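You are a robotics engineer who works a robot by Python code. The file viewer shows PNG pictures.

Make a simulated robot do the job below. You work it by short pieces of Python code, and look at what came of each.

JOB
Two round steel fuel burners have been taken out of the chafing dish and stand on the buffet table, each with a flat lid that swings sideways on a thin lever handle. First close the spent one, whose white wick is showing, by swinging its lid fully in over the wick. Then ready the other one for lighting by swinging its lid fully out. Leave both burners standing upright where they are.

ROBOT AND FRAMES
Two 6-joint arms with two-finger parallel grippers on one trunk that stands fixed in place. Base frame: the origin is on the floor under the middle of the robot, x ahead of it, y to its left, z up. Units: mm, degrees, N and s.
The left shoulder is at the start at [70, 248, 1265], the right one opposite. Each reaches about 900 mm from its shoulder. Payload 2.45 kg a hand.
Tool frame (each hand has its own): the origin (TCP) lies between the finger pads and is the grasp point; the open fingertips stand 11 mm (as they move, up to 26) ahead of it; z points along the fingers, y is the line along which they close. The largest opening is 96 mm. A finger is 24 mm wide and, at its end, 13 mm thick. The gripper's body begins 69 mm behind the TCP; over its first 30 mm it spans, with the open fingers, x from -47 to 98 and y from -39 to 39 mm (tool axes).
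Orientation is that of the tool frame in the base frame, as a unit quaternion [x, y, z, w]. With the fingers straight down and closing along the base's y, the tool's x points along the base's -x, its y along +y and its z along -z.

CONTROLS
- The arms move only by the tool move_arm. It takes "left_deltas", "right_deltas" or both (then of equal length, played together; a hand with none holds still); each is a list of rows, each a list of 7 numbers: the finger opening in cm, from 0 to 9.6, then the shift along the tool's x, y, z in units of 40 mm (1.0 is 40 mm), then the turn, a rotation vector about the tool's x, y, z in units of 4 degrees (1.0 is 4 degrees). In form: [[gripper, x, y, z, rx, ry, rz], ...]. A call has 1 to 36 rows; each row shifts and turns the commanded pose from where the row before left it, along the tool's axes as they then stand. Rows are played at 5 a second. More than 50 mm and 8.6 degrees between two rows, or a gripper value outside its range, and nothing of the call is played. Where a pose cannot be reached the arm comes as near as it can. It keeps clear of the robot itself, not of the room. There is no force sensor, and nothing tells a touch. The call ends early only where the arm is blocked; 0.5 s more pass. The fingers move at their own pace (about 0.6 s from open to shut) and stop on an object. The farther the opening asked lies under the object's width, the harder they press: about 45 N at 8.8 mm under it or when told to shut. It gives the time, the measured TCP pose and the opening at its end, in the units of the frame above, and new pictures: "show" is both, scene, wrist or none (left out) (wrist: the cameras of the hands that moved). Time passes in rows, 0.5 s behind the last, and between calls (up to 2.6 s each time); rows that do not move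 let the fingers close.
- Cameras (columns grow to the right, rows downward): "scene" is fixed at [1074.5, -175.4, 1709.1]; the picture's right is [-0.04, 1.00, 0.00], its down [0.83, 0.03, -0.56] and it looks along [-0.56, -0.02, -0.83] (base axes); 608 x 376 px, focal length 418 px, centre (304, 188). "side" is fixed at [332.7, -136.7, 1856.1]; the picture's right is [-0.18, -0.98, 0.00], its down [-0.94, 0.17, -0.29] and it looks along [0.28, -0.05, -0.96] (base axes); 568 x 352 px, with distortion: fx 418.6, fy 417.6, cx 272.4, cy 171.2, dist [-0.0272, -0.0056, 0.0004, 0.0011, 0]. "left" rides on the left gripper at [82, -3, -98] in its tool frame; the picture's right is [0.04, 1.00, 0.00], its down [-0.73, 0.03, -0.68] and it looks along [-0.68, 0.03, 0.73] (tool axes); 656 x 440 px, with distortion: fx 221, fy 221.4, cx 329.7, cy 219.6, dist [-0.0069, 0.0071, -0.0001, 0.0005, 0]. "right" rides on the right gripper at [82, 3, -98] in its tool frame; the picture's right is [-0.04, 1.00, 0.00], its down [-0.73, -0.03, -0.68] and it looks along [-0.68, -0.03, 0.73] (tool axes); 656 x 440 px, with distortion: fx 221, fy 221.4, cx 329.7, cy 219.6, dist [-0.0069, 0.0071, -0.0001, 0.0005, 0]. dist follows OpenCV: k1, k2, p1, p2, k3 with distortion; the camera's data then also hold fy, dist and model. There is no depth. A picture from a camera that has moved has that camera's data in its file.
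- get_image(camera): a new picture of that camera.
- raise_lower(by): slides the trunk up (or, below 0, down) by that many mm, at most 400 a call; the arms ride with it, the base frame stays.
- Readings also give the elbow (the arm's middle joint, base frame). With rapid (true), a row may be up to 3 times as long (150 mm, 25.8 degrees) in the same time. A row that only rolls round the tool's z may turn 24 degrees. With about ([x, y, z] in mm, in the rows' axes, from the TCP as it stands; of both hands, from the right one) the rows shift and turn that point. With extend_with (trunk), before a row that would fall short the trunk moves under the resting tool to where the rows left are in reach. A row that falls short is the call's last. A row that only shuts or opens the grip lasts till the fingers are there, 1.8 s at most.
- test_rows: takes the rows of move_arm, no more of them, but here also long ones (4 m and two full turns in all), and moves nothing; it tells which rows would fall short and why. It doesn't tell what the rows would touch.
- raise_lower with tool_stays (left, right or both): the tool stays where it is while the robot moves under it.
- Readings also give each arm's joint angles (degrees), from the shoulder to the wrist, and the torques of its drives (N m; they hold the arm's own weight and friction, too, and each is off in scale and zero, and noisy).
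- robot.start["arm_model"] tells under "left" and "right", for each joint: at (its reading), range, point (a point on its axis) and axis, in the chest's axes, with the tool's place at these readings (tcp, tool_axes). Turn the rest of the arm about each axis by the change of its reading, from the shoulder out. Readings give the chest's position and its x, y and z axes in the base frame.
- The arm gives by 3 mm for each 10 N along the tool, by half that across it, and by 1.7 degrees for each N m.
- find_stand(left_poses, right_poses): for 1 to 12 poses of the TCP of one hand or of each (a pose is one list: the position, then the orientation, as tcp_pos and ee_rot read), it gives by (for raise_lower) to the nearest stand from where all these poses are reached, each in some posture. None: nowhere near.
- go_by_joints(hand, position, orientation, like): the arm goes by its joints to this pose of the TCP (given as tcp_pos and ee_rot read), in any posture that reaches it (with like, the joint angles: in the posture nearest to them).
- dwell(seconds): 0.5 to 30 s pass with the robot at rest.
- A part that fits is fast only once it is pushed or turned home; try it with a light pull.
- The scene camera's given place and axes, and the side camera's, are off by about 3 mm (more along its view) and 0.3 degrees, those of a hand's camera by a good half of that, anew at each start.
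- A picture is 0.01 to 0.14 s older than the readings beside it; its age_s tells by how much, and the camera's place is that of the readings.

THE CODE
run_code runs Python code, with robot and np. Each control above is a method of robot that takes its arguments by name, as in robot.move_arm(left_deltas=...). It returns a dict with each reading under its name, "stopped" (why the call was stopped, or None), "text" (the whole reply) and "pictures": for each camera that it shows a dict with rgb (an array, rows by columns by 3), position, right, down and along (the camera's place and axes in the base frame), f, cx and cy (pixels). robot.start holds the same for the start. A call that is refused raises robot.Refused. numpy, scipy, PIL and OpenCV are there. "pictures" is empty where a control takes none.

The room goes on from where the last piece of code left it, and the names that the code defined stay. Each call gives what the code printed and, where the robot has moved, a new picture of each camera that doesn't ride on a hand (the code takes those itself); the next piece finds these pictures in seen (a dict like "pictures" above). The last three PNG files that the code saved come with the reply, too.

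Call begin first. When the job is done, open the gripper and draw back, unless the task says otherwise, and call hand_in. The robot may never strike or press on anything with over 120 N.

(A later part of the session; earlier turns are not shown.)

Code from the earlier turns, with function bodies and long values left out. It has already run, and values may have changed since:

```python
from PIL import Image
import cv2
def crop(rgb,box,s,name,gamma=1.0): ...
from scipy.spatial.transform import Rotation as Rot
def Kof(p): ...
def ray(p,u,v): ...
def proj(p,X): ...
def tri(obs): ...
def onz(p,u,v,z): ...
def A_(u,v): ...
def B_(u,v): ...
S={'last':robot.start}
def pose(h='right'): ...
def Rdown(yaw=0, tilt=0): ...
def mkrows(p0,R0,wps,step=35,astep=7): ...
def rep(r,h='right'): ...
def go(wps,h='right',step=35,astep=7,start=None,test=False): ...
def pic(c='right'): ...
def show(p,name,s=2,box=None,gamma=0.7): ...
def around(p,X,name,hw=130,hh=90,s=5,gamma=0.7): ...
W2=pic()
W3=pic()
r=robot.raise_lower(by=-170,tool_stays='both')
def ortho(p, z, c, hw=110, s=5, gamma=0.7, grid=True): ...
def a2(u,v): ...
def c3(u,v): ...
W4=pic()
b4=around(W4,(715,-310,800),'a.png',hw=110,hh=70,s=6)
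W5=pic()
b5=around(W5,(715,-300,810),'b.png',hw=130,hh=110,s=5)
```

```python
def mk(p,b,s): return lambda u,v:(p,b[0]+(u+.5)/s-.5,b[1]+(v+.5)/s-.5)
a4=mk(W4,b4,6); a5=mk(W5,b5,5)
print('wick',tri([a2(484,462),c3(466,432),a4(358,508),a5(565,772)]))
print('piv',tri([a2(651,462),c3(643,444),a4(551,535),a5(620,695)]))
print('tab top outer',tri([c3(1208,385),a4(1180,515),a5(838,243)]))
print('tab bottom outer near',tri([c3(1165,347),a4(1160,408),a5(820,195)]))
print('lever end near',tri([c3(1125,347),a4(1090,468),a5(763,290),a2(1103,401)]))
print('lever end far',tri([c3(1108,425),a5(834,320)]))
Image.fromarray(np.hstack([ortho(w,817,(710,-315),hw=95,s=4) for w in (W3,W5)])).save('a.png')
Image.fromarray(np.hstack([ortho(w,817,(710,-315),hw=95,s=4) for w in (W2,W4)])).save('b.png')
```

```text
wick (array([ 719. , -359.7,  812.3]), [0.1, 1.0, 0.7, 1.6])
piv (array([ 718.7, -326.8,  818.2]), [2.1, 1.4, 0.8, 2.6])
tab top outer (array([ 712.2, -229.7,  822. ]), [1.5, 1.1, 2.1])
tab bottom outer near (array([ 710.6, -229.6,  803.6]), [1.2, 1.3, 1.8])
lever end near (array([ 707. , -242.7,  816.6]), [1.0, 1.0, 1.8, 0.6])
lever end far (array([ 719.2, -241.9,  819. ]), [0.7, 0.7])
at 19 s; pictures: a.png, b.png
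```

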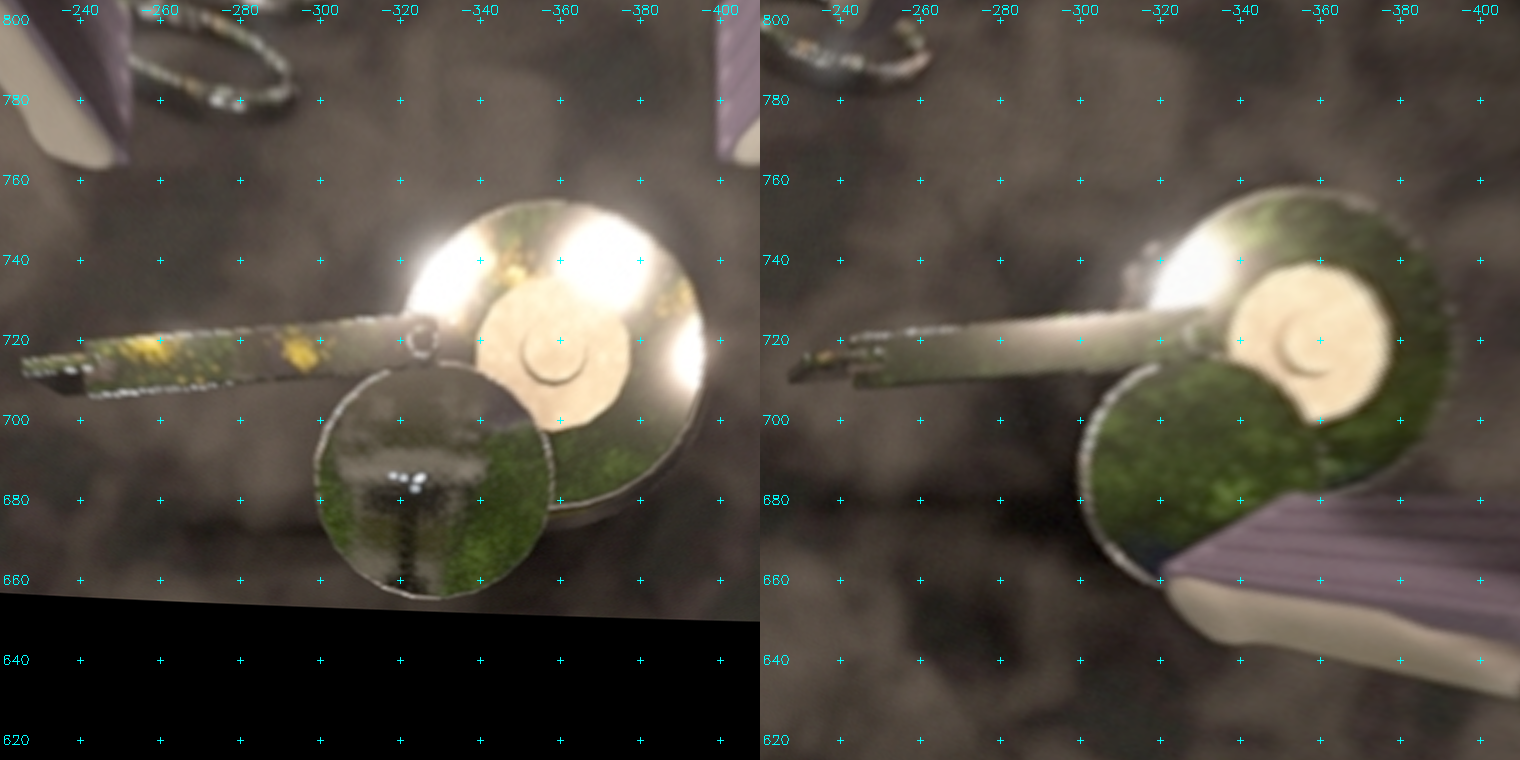

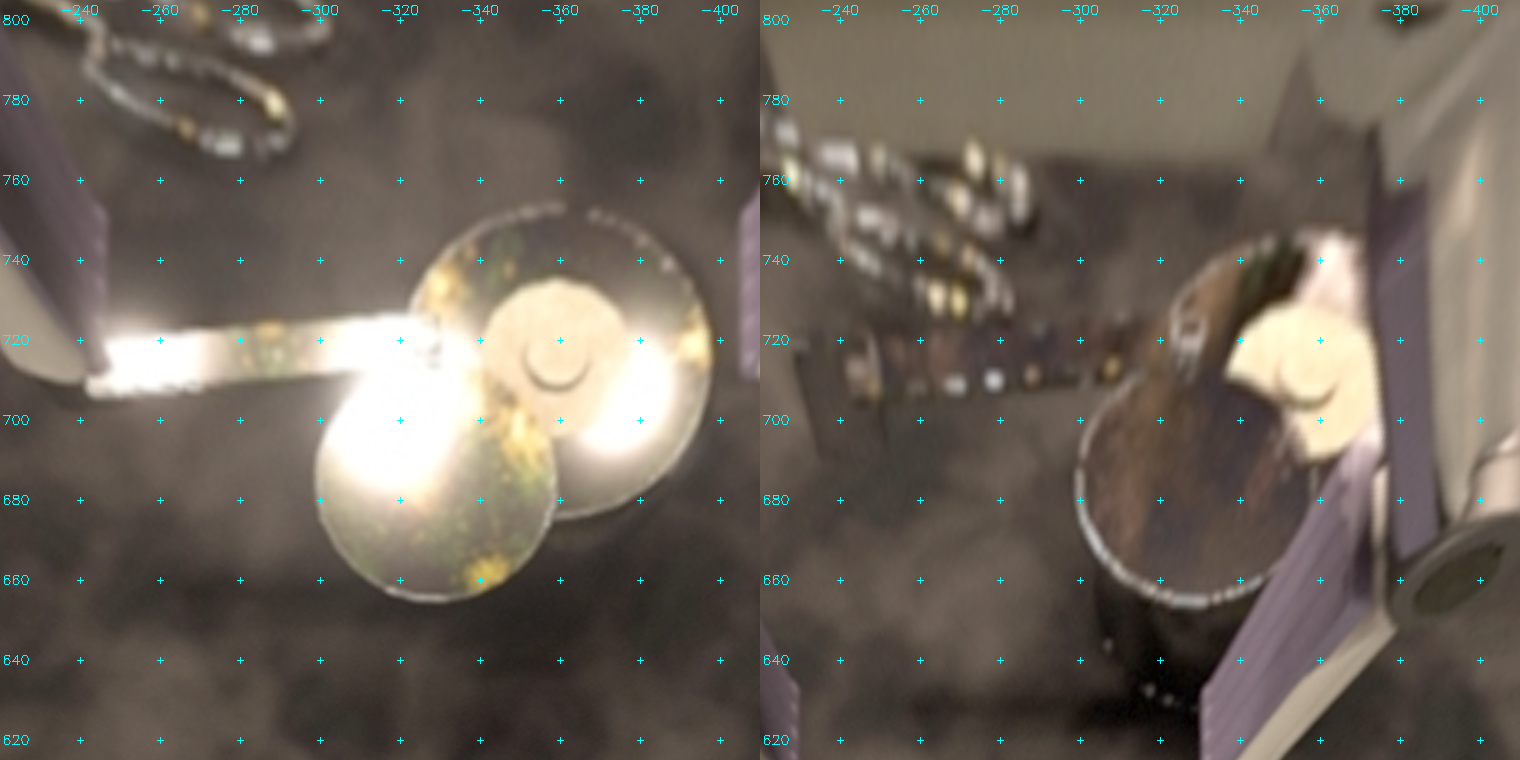

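```python
go([((700,-300,930),Rdown(-30),96),((690,-610,930),Rdown(0),96),((690,-610,885),Rdown(0),96)])
V1=pic(); bv1=around(V1,(665,-615,817),'a.png',hw=130,hh=110,s=5)
go([((660,-630,885),Rdown(50),96)])
V2=pic(); bv2=around(V2,(665,-615,817),'b.png',hw=130,hh=110,s=5)
Image.fromarray(np.hstack([ortho(w,817,(665,-615),hw=95,s=4) for w in (V1,V2)])).save('c.png')
```

```text
t 22.3 stop None pos [692.0, -557.7, 929.6] xyz-eul [-0.1 -0.5 -4.9] w 96.0 q [99.2, 26.7, 0.0, 10.1, -3.9, -87.5, -21.4] tau [24.99, -1.48, -0.62, -7.26, -0.16, 0.1, -0.13]
a.png (131, 0, 391, 220) 5
t 23.2 stop None pos [679.6, -579.9, 916.5] xyz-eul [ 0.2 -0.3 12.5] w 96.0 q [98.1, 28.8, 0.0, 10.4, -3.5, -86.3, -40.8] tau [25.28, -1.57, 0.12, -7.78, -0.22, -0.1, -0.15]
b.png (162, 3, 422, 223) 5
at 23 s; pictures: scene, side, a.png, b.png, c.png
```

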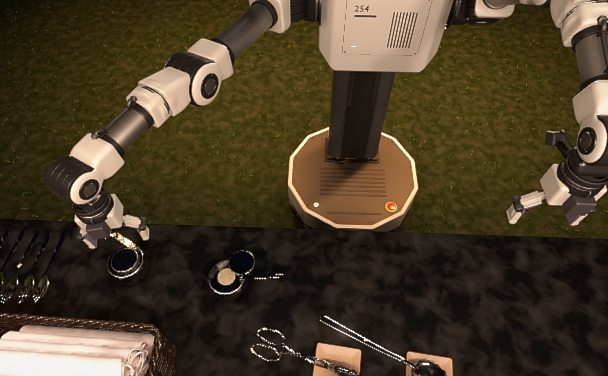

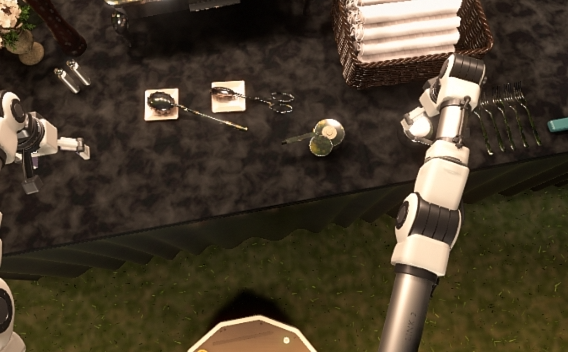

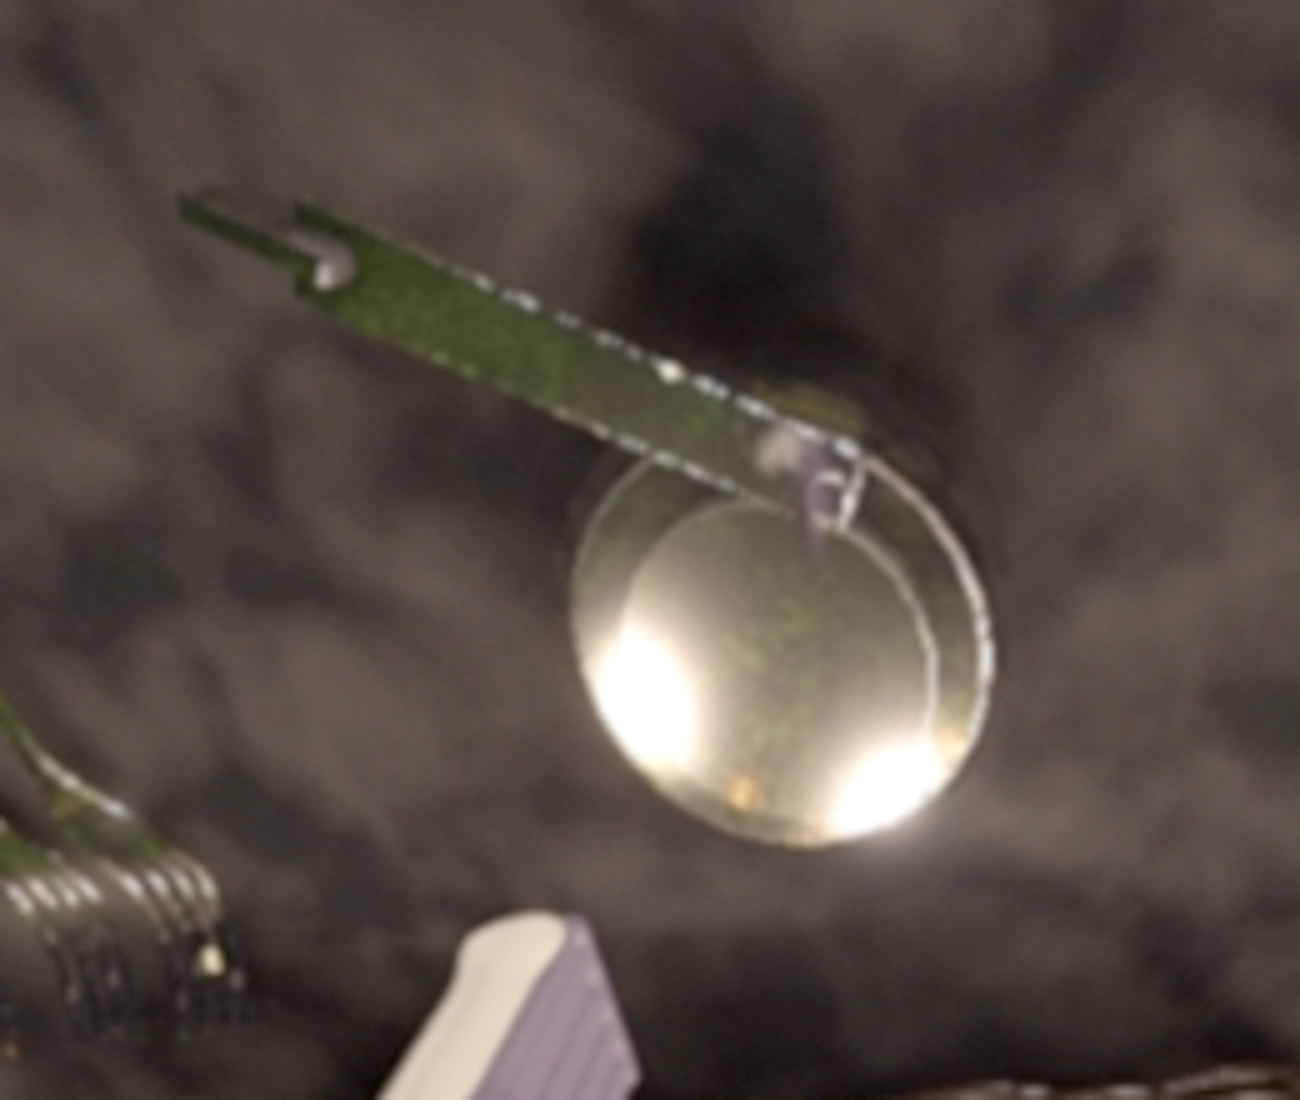

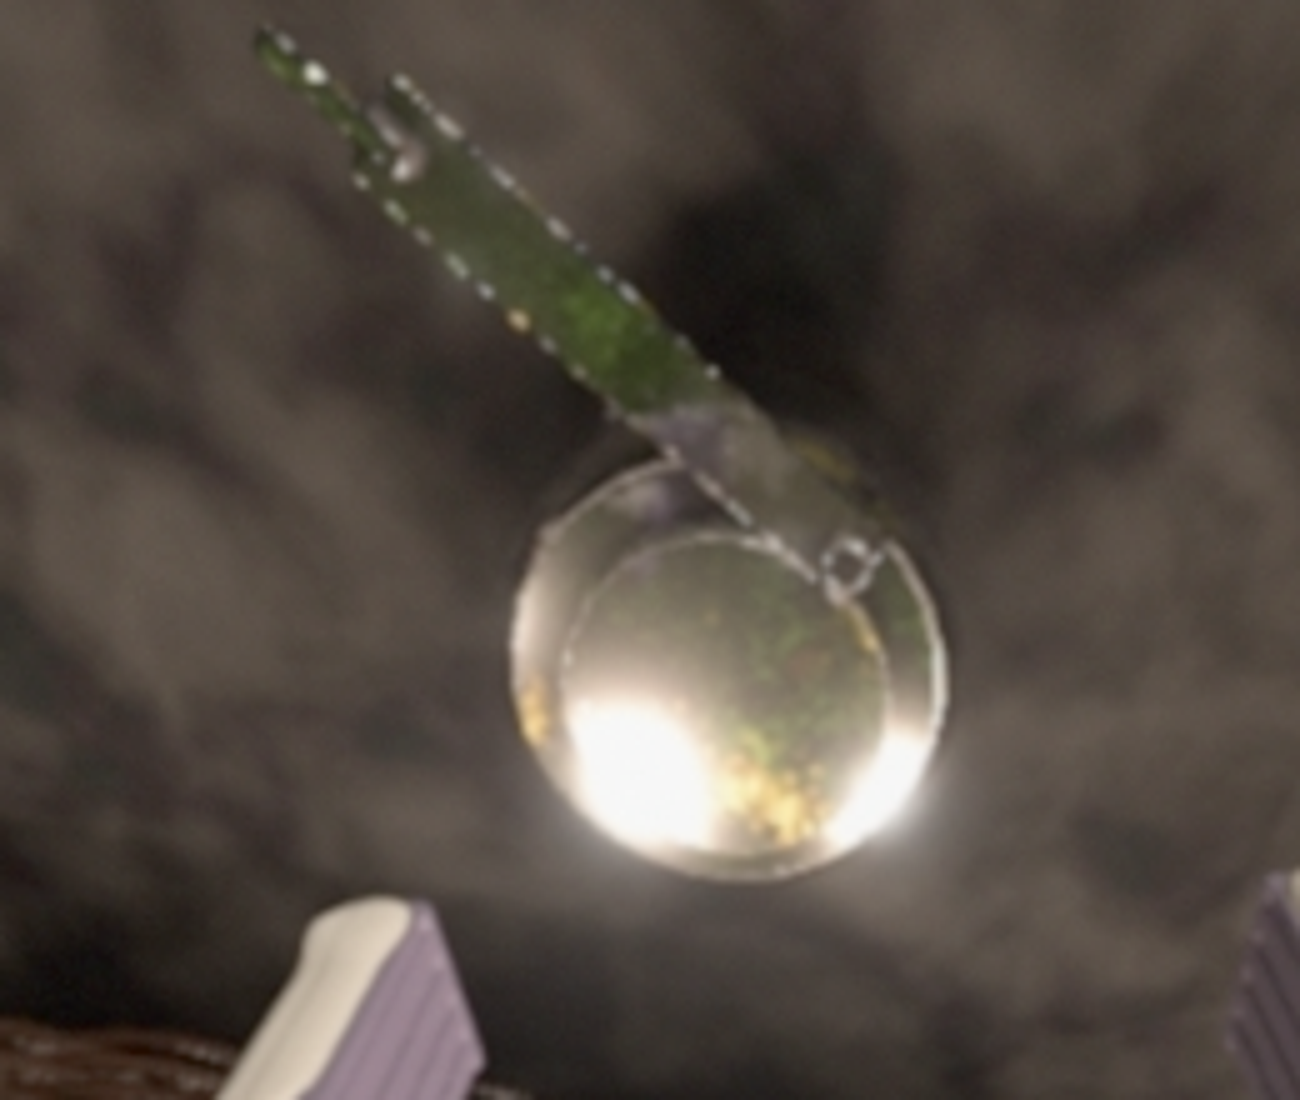

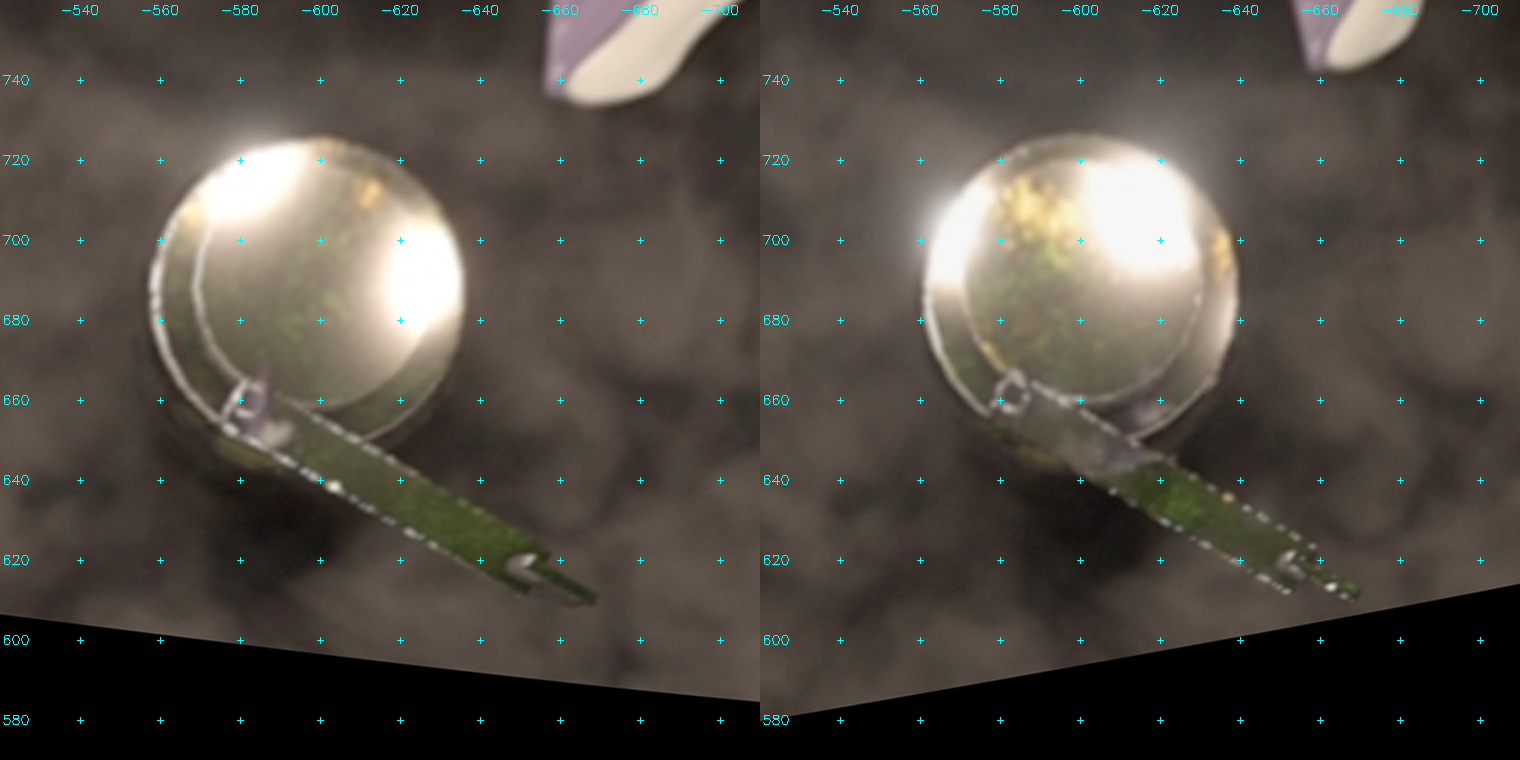

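```python
def arcpose(piv,ang,r,z,dyaw=0):
    a=np.radians(ang); return np.array([piv[0]+r*np.cos(a),piv[1]+r*np.sin(a),z]),Rdown(ang-180+dyaw)
def pl(pr): return [float(x) for x in list(pr[0])+list(pr[1].as_quat())]
PV1=np.array([719.5,-326.8]); PV2=np.array([660.5,-581.5])
print(robot.find_stand(right_poses=[pl(arcpose(PV1,a,98,z)) for a in (94,135,182) for z in (826,880)])['text'])
print(robot.find_stand(right_poses=[pl(arcpose(PV2,a,98,z)) for a in (243,200,140) for z in (826,880)])['text'])
_go=go
def go(wps,h='right',**k):
    r=_go(wps,h,**k)
    if r is not None:
        e=np.linalg.norm(np.array(r[h+'_tcp_pos'])-np.array(wps[-1][0]))
        if e>4: print('SHORT by',e, r['text'][:300])
    return r
p,R=arcpose(PV1,94,98,875)
go([((650,-450,930),Rdown(-10),96),((p[0],p[1],920),R,96),(p,R,30)])
W6=pic(); show(W6,'a.png')
```

```text
by: 0.0
by: None
t 27.3 stop None pos [709.8, -227.7, 871.8] xyz-eul [ -0.1  -0.1 -86.2] w 29.9 q [114.3, -2.1, 0.0, 56.4, 0.9, -57.8, 87.5] tau [27.13, 0.87, 0.06, -6.89, -0.14, 0.04, -0.19]
SHORT by 4.498211365748286 t: 27.3
left_tcp_pos: [680.1, 248.3, 1053.6]
left_ee_rot: [0.0, 1.0, 0.0, -0.001]
left_grip_width: 96.1
left_joint angles: [132.7, 0.0, 0.0, 59.7, -0.1, -72.7, 0.1]
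left_joint torques: [23.41, -0.41, -0.74, -7.12, -0.29, 0.01, -0.29]
left_elbow: [368.7, 248.3, 1326.2]
right_tcp_pos: [709.8, -227.7,
at 27 s; pictures: scene, side, a.png
```

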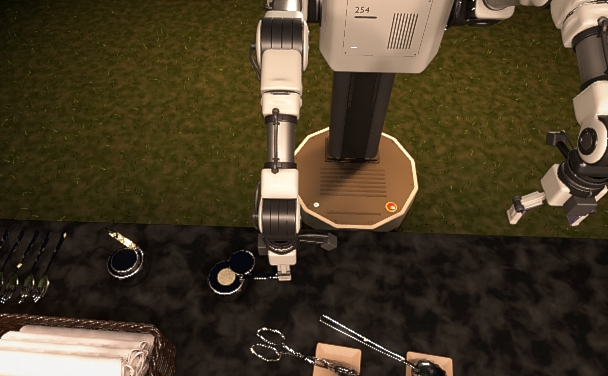

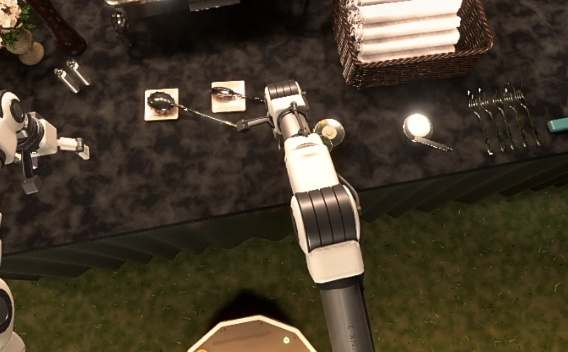

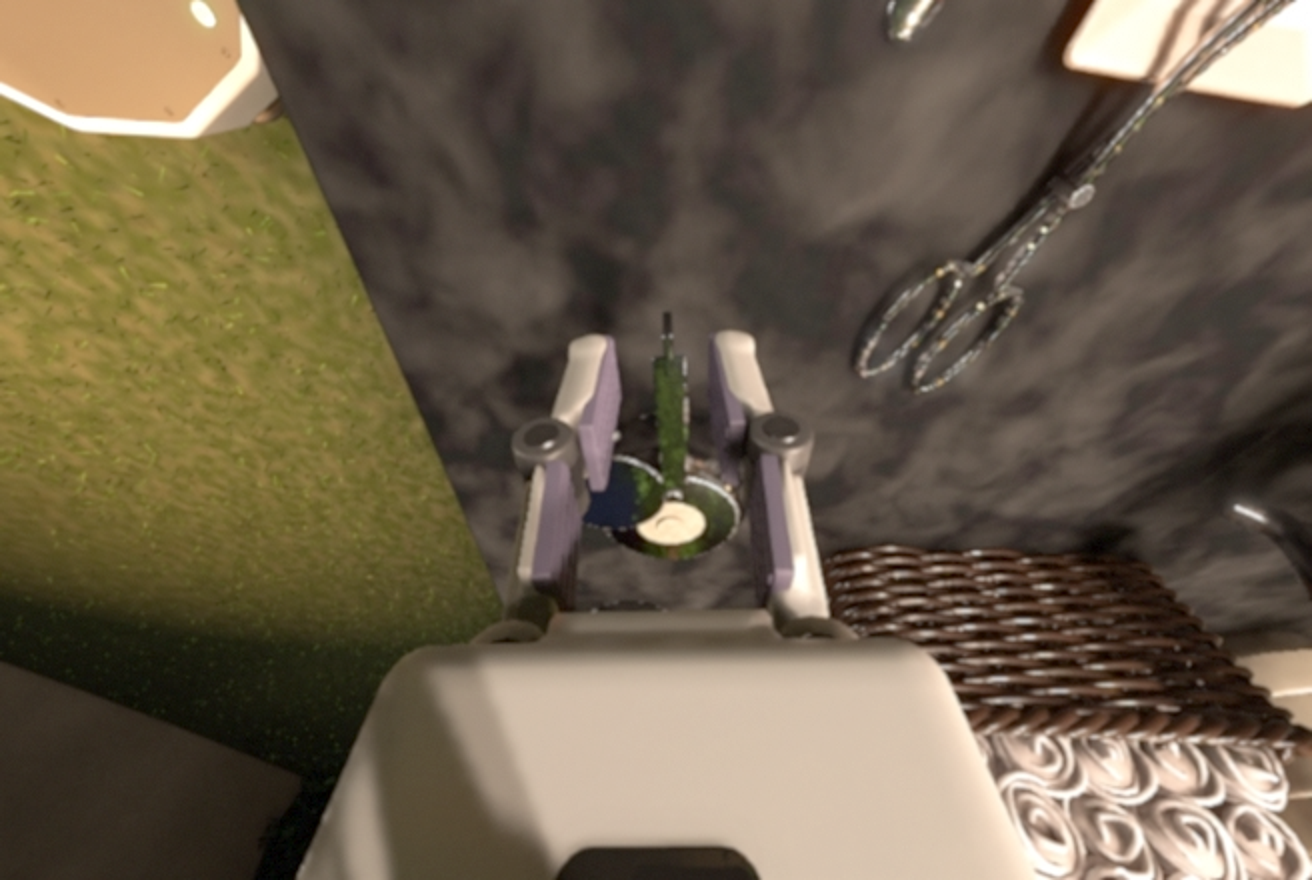

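```python
def totool(X):
    p,R=pose(); return R.inv().apply(np.array(X)-p)
def rayt(pc,u,v):
    o,d=ray(pc,u,v); p,R=pose(); return R.inv().apply(o-p),R.inv().apply(d)
for (u,v,y) in [(610,336,-15),(715,333,15),(621,380,-15),(709,378,15)]:
    o,d=rayt(W6,u/2-.25,v/2-.25); print(o+d*(y-o[1])/d[1])
Image.fromarray(ortho(W6,817,(710,-300),hw=100,s=5)).save('a.png')
b6=around(W6,(715,-280,817),'b.png',hw=70,hh=80,s=7)
print(proj(W6,[[712.2,-229.7,822],[712.2,-229.7,803.6],[719,-327,819]]))
```

```text
[ 14.8 -15.   18. ]
[19.4 15.   9.4]
[ -9.9 -15.   30.6]
[-2.6 15.  19.8]
b.png (264, 132, 404, 292) 7
[[334.1 165.5]
 [333.8 154.1]
 [336.7 247.1]]
at 27 s; pictures: a.png, b.png
```

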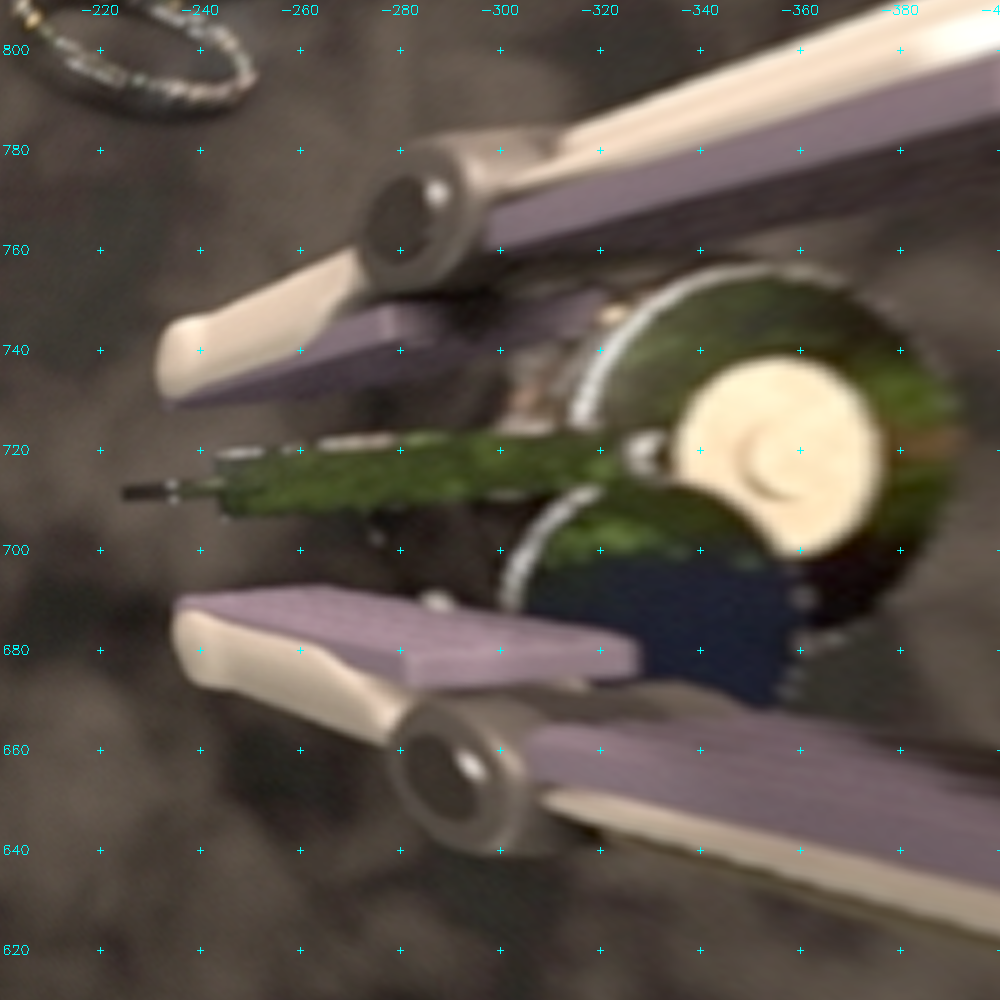

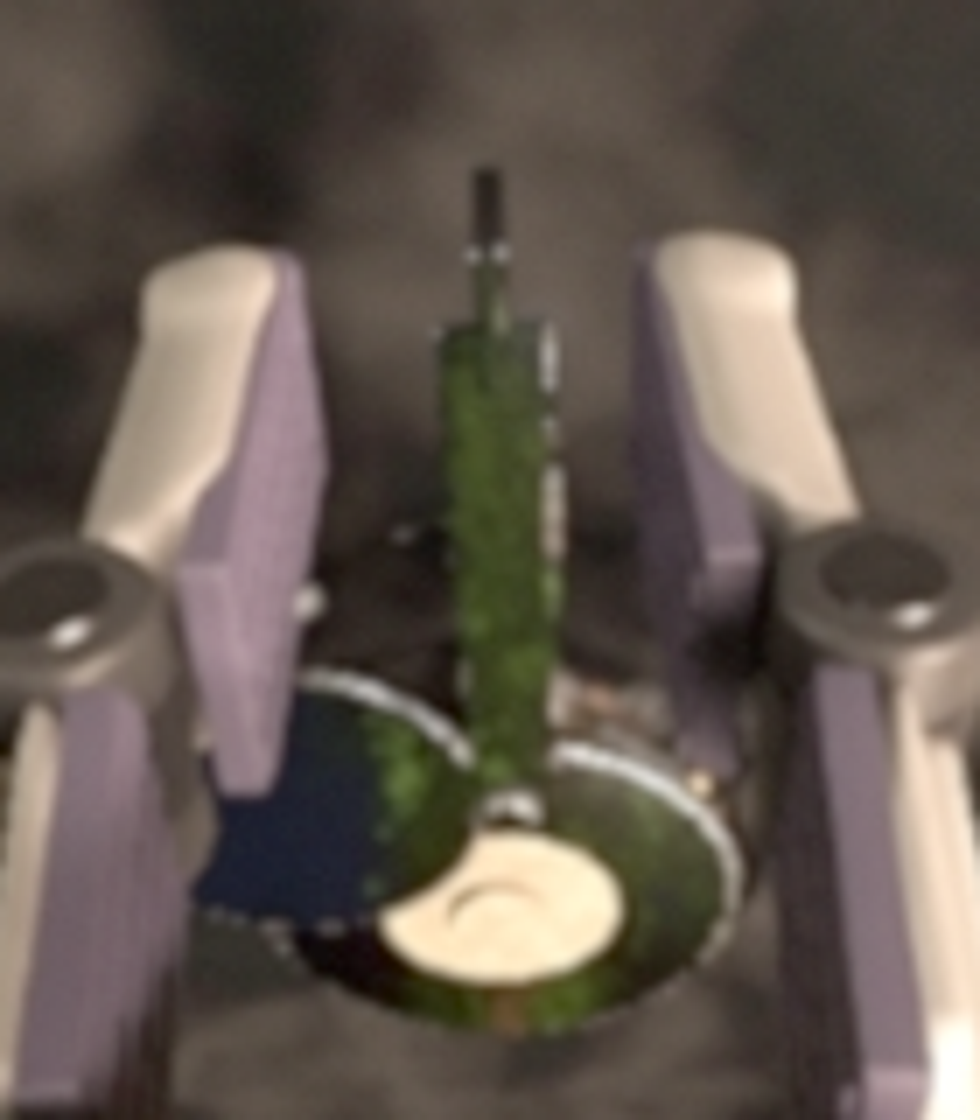

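```python
p,R=arcpose(PV1,94.3,98.5,830)
go([(p+[0,0,15],R,30)],step=15)
go([(p,R,30)],step=8)
W7=pic(); b7=around(W7,(715,-260,817),'a.png',hw=80,hh=80,s=6)
def fixed(name,X,z=820,hw=110):
    a=pic('scene'); b=pic('side')
    Image.fromarray(np.hstack([ortho(w,z,X,hw=hw,s=3,gamma=0.55) for w in (a,b)])).save(name); return a,b
F0=fixed('b.png',(690,-320))
```

```text
t 28.1 stop None pos [715.1, -228.6, 844.9] xyz-eul [  0.1  -0.1 -85.5] w 29.9 q [111.3, -1.9, 0.0, 54.9, 0.8, -55.9, 86.9] tau [27.31, 0.54, 0.54, -6.78, -0.06, 0.05, -0.06]
t 28.9 stop None pos [710.2, -229.6, 831.2] xyz-eul [  0.2  -0.1 -85.5] w 29.9 q [110.5, -1.9, 0.0, 56.1, 0.8, -53.8, 86.9] tau [26.35, 0.64, -0.23, -6.57, -0.2, -0.07, -0.11]
a.png (255, 150, 415, 310) 6
at 29 s; pictures: scene, side, a.png, b.png
```

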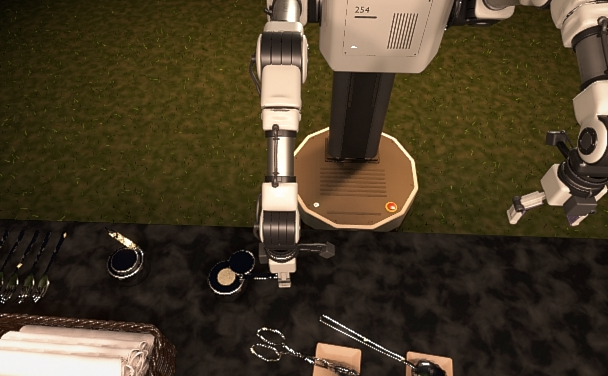

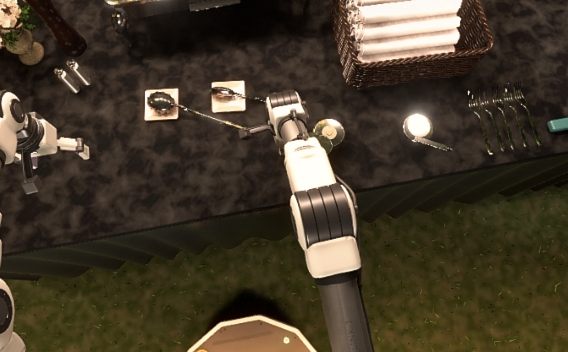

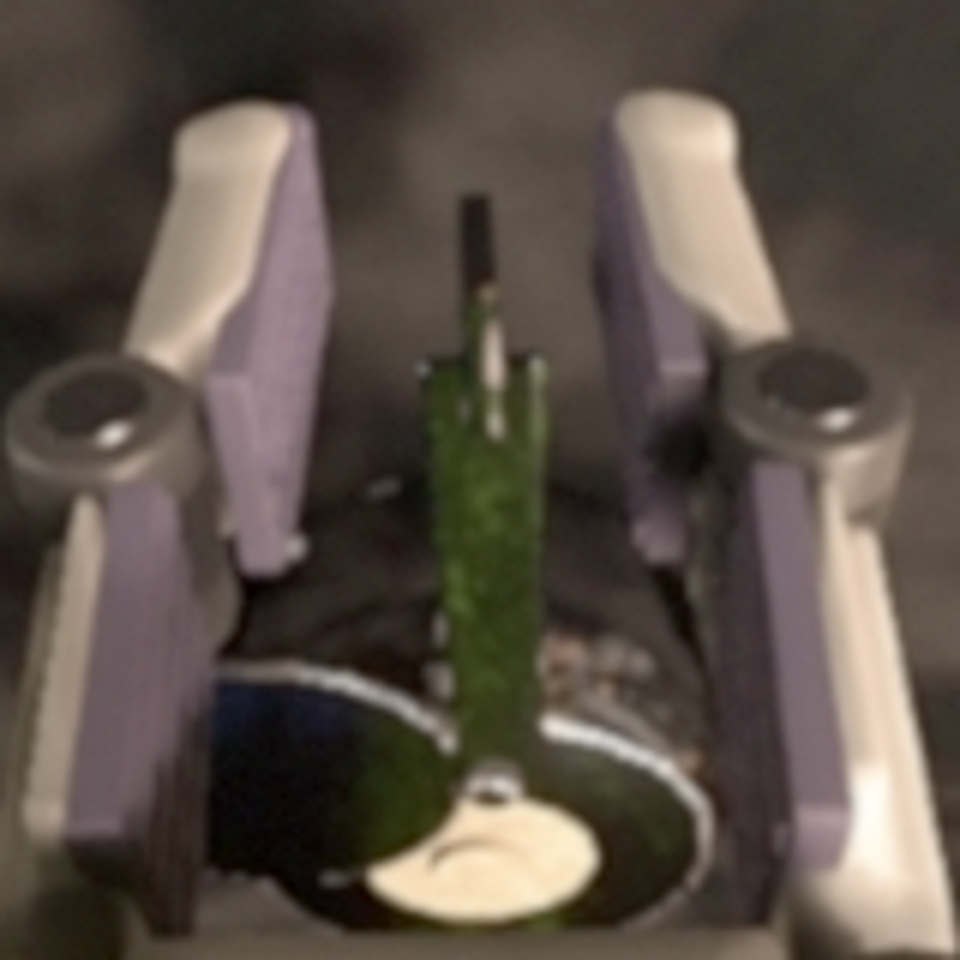

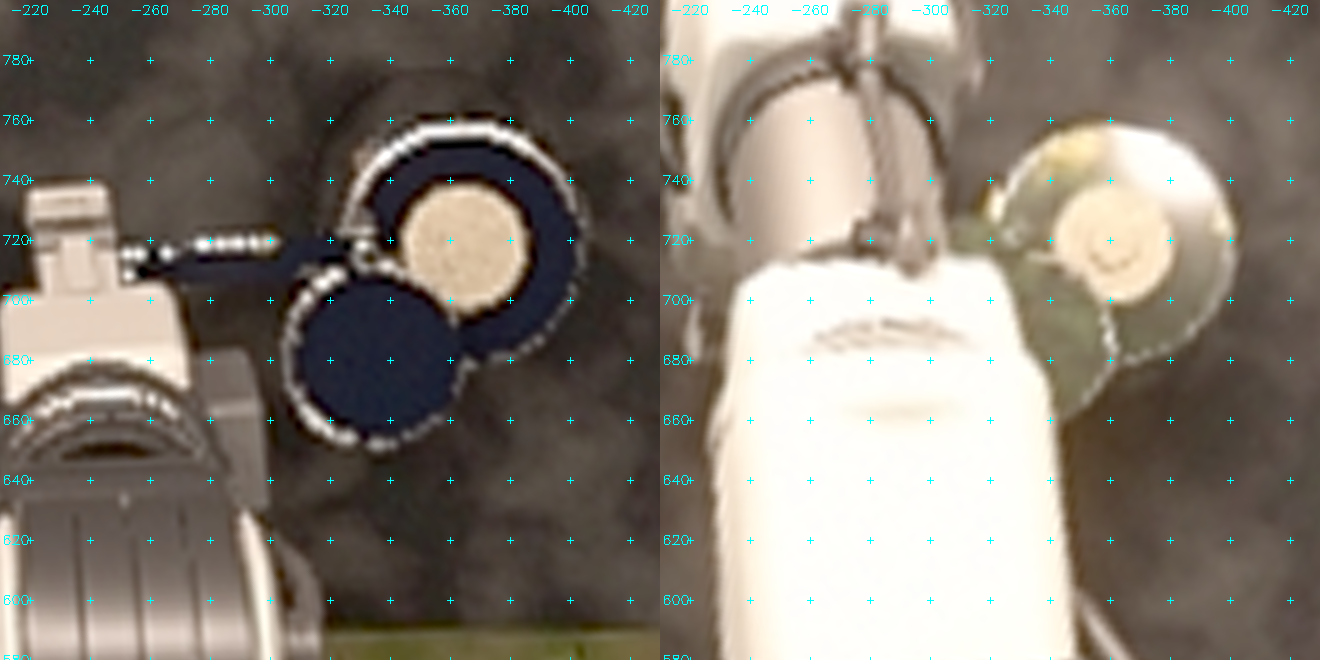

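```python
C={'p':np.array([711.0,-229.2,830.6]),'R':pose()[1]}
def goc(wps,step=8,astep=3):
    r=_go(wps,'right',step=step,astep=astep,start=(C['p'],C['R']))
    C['p'],C['R']=np.array(wps[-1][0],float),wps[-1][1]
    print('err',np.array(r['right_tcp_pos'])-C['p'],np.degrees((Rot.from_quat(r['right_ee_rot'])*C['R'].inv()).as_rotvec()))
    return r
def arc(piv,a0,a1,r,z,g,da=2.5):
    n=max(1,int(np.ceil(abs(a1-a0)/da)))
    return [arcpose(piv,a,r,z)+(g,) for a in np.linspace(a0,a1,n+1)[1:]]
p,R=arcpose(PV1,94.3,98.5,829.5)
goc([(p,R,20),(p,R,14),(p,R,8),(p,R,8)])
goc(arc(PV1,94.3,110,98.5,829.5,8,2))
W8=pic(); around(W8,(705,-280,817),'a.png',hw=80,hh=80,s=6)
F1=fixed('b.png',(690,-320))
```

```text
t 30.2 stop None pos [711.4, -227.8, 830.0] xyz-eul [ -0.4  -0.1 -86. ] w 8.5 q [109.6, -2.0, 0.0, 54.4, 0.7, -55.3, 87.5] tau [26.48, 0.97, 0.18, -6.49, -0.08, -0.03, -0.13]
err [-0.7  0.8  0.5] [-0.1  0.4 -0.3]
t 32.2 stop None pos [685.2, -234.4, 830.5] xyz-eul [ -0.1  -0.1 -70.2] w 8.5 q [114.3, -1.5, 0.0, 65.3, 0.7, -48.8, 71.2] tau [26.07, 1.73, 0.27, -6.03, -0.23, -0.1, -0.03]
err [-0.6 -0.2  1. ] [-0.1  0.1 -0.2]
a.png (257, 166, 417, 326) 6
at 32 s; pictures: scene, side, a.png, b.png
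```

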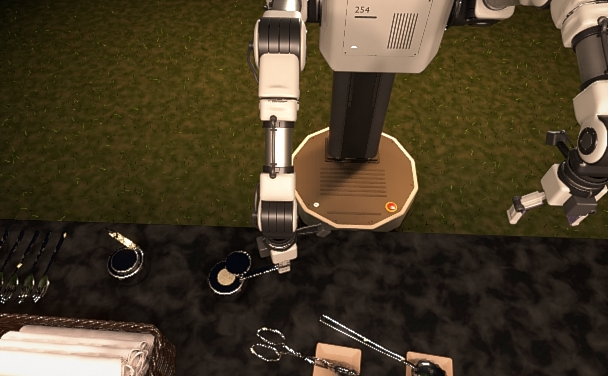

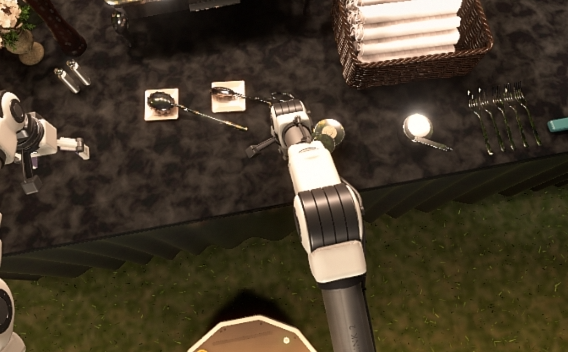

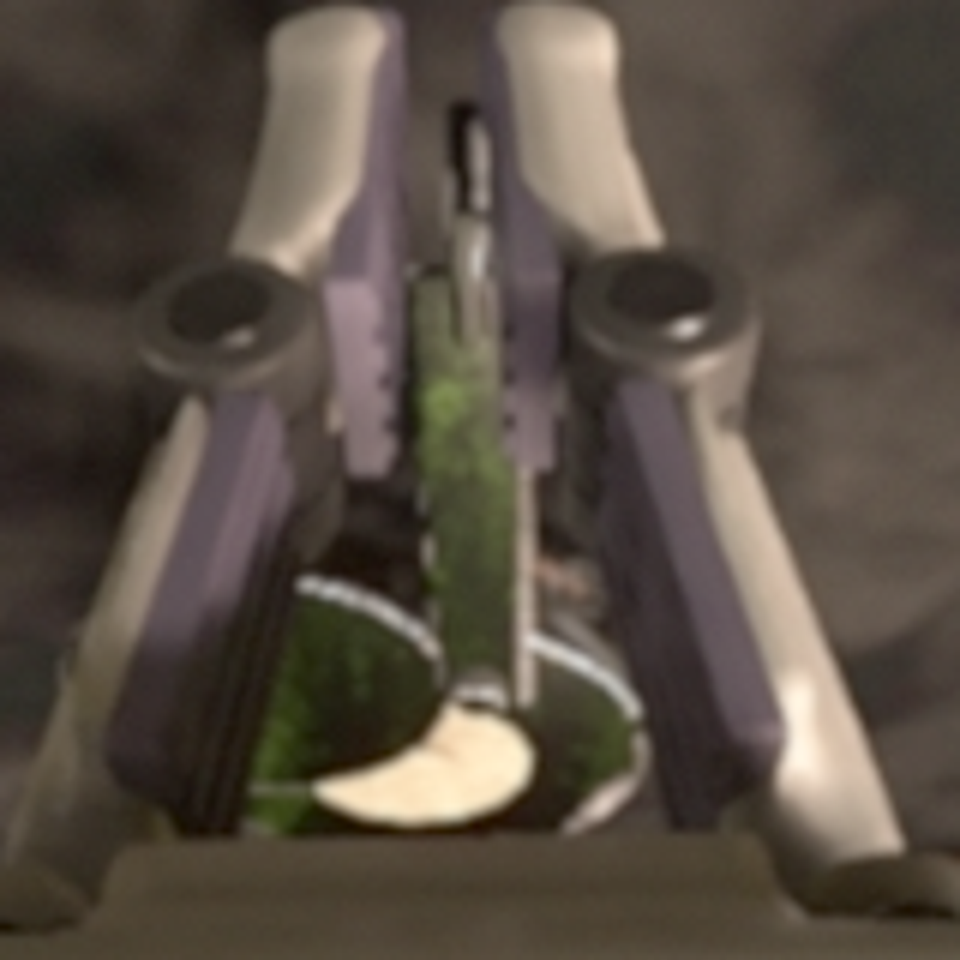

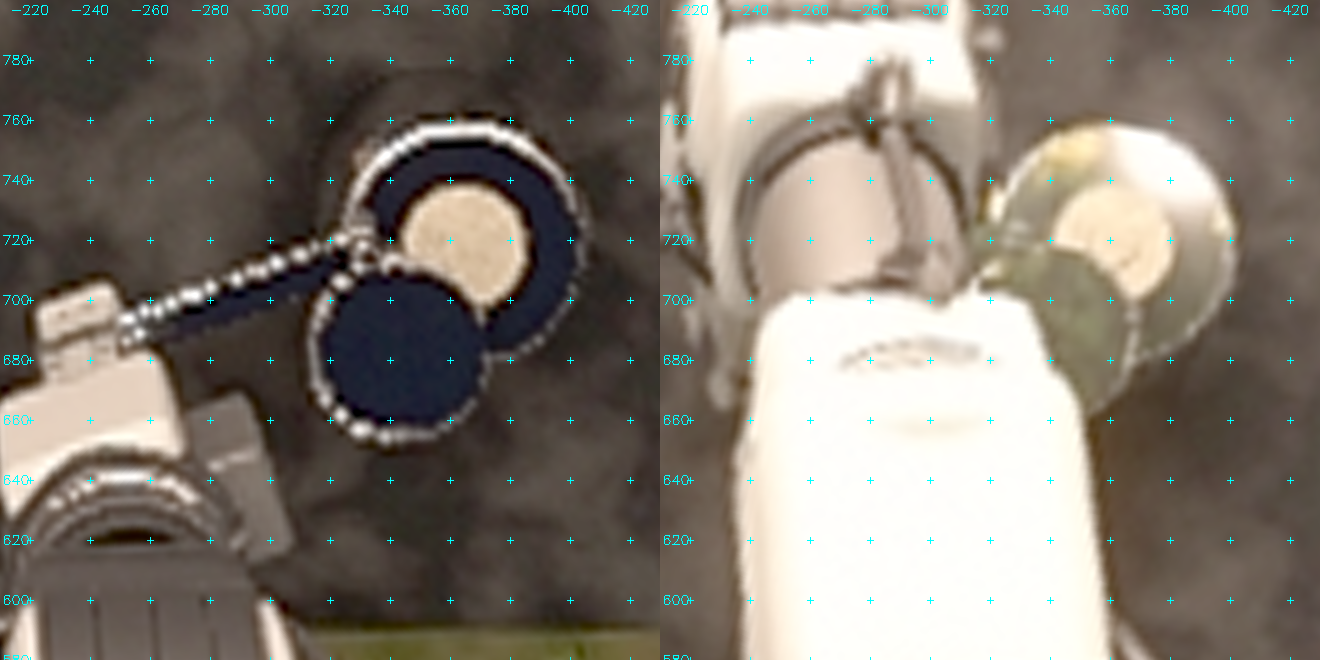

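```python
goc(arc(PV1,110,171,98.5,829.5,8,2.5))
W9=pic(); around(W9,(680,-320,817),'a.png',hw=80,hh=80,s=6)
F2=fixed('b.png',(690,-320))
```

```text
t 37.7 stop None pos [621.3, -312.6, 830.1] xyz-eul [-0.3  0.3 -9.3] w 8.5 q [122.1, 8.3, 0.0, 83.9, -7.3, -38.2, 7.9] tau [24.43, -1.05, 0.15, -5.19, -0.15, -0.03, -0.03]
err [-0.9 -1.2  0.6] [-0.2  0.4 -0.3]
a.png (255, 174, 415, 334) 6
at 38 s; pictures: scene, side, a.png, b.png
```

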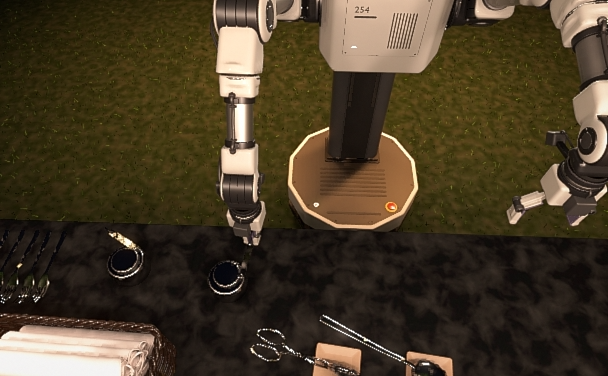

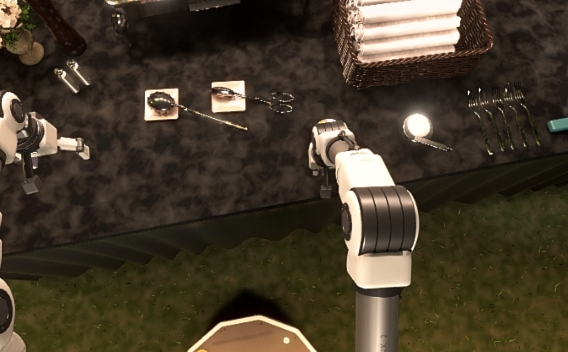

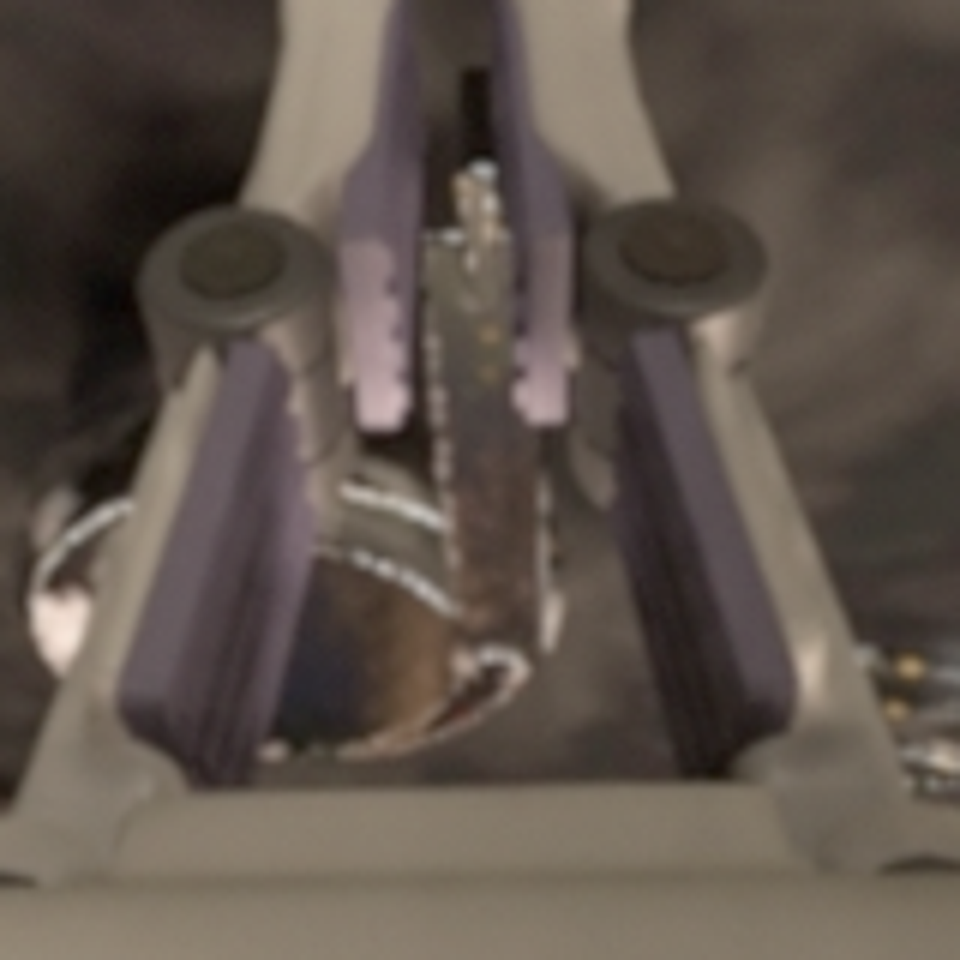

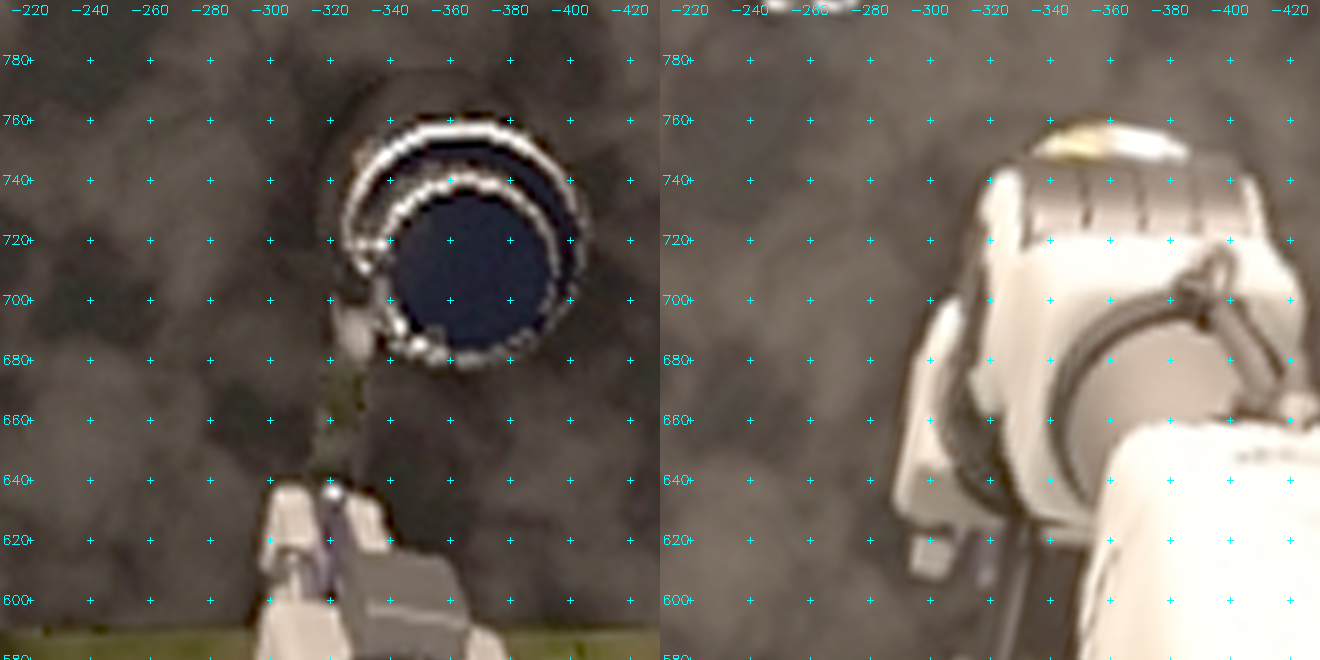

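```python
ims=[];ws=[]
def snap(X,hw=60,s=4):
    a=pic('scene'); w=pic()
    return a,w
a0=171; FS=[F2[0]]; WS=[W9]
for a1 in (176,179,182):
    goc(arc(PV1,a0,a1,98.5,829.5,8,1.5)); a0=a1
    a,w=snap(None); FS.append(a); WS.append(w)
Image.fromarray(np.vstack([np.hstack([ortho(a,820,(712,-355),hw=55,s=4,gamma=0.55) for a in FS]),np.hstack([ortho(a,817,(712,-355),hw=55,s=4,gamma=0.7) for a in WS])])).save('a.png')
```

```text
t 39.0 stop None pos [620.4, -320.1, 830.5] xyz-eul [ 0.1  0.2 -4.2] w 8.5 q [122.1, 9.4, 0.0, 84.1, -8.0, -37.9, 2.5] tau [22.67, -1.82, 0.45, -5.46, -0.02, -0.08, -0.15]
err [-0.8 -0.2  1. ] [ 0.1  0.2 -0.2]
t 39.6 stop None pos [619.5, -324.5, 829.4] xyz-eul [ 0.2  0.2 -1.5] w 8.5 q [122.1, 10.1, 0.0, 83.9, -8.4, -38.2, -0.5] tau [23.34, -1.06, -0.17, -4.93, -0.13, -0.13, -0.14]
err [-1.5  0.6 -0.1] [ 0.2  0.2 -0.5]
t 40.3 stop None pos [620.5, -330.2, 828.5] xyz-eul [0.3 0.3 1.9] w 8.5 q [122.0, 10.8, 0.0, 83.4, -8.8, -38.7, -4.1] tau [23.32, -0.53, -0.33, -5.45, -0.29, -0.08, -0.06]
err [-0.6  0.  -1. ] [ 0.3  0.3 -0.1]
at 40 s; pictures: scene, side, a.png
```

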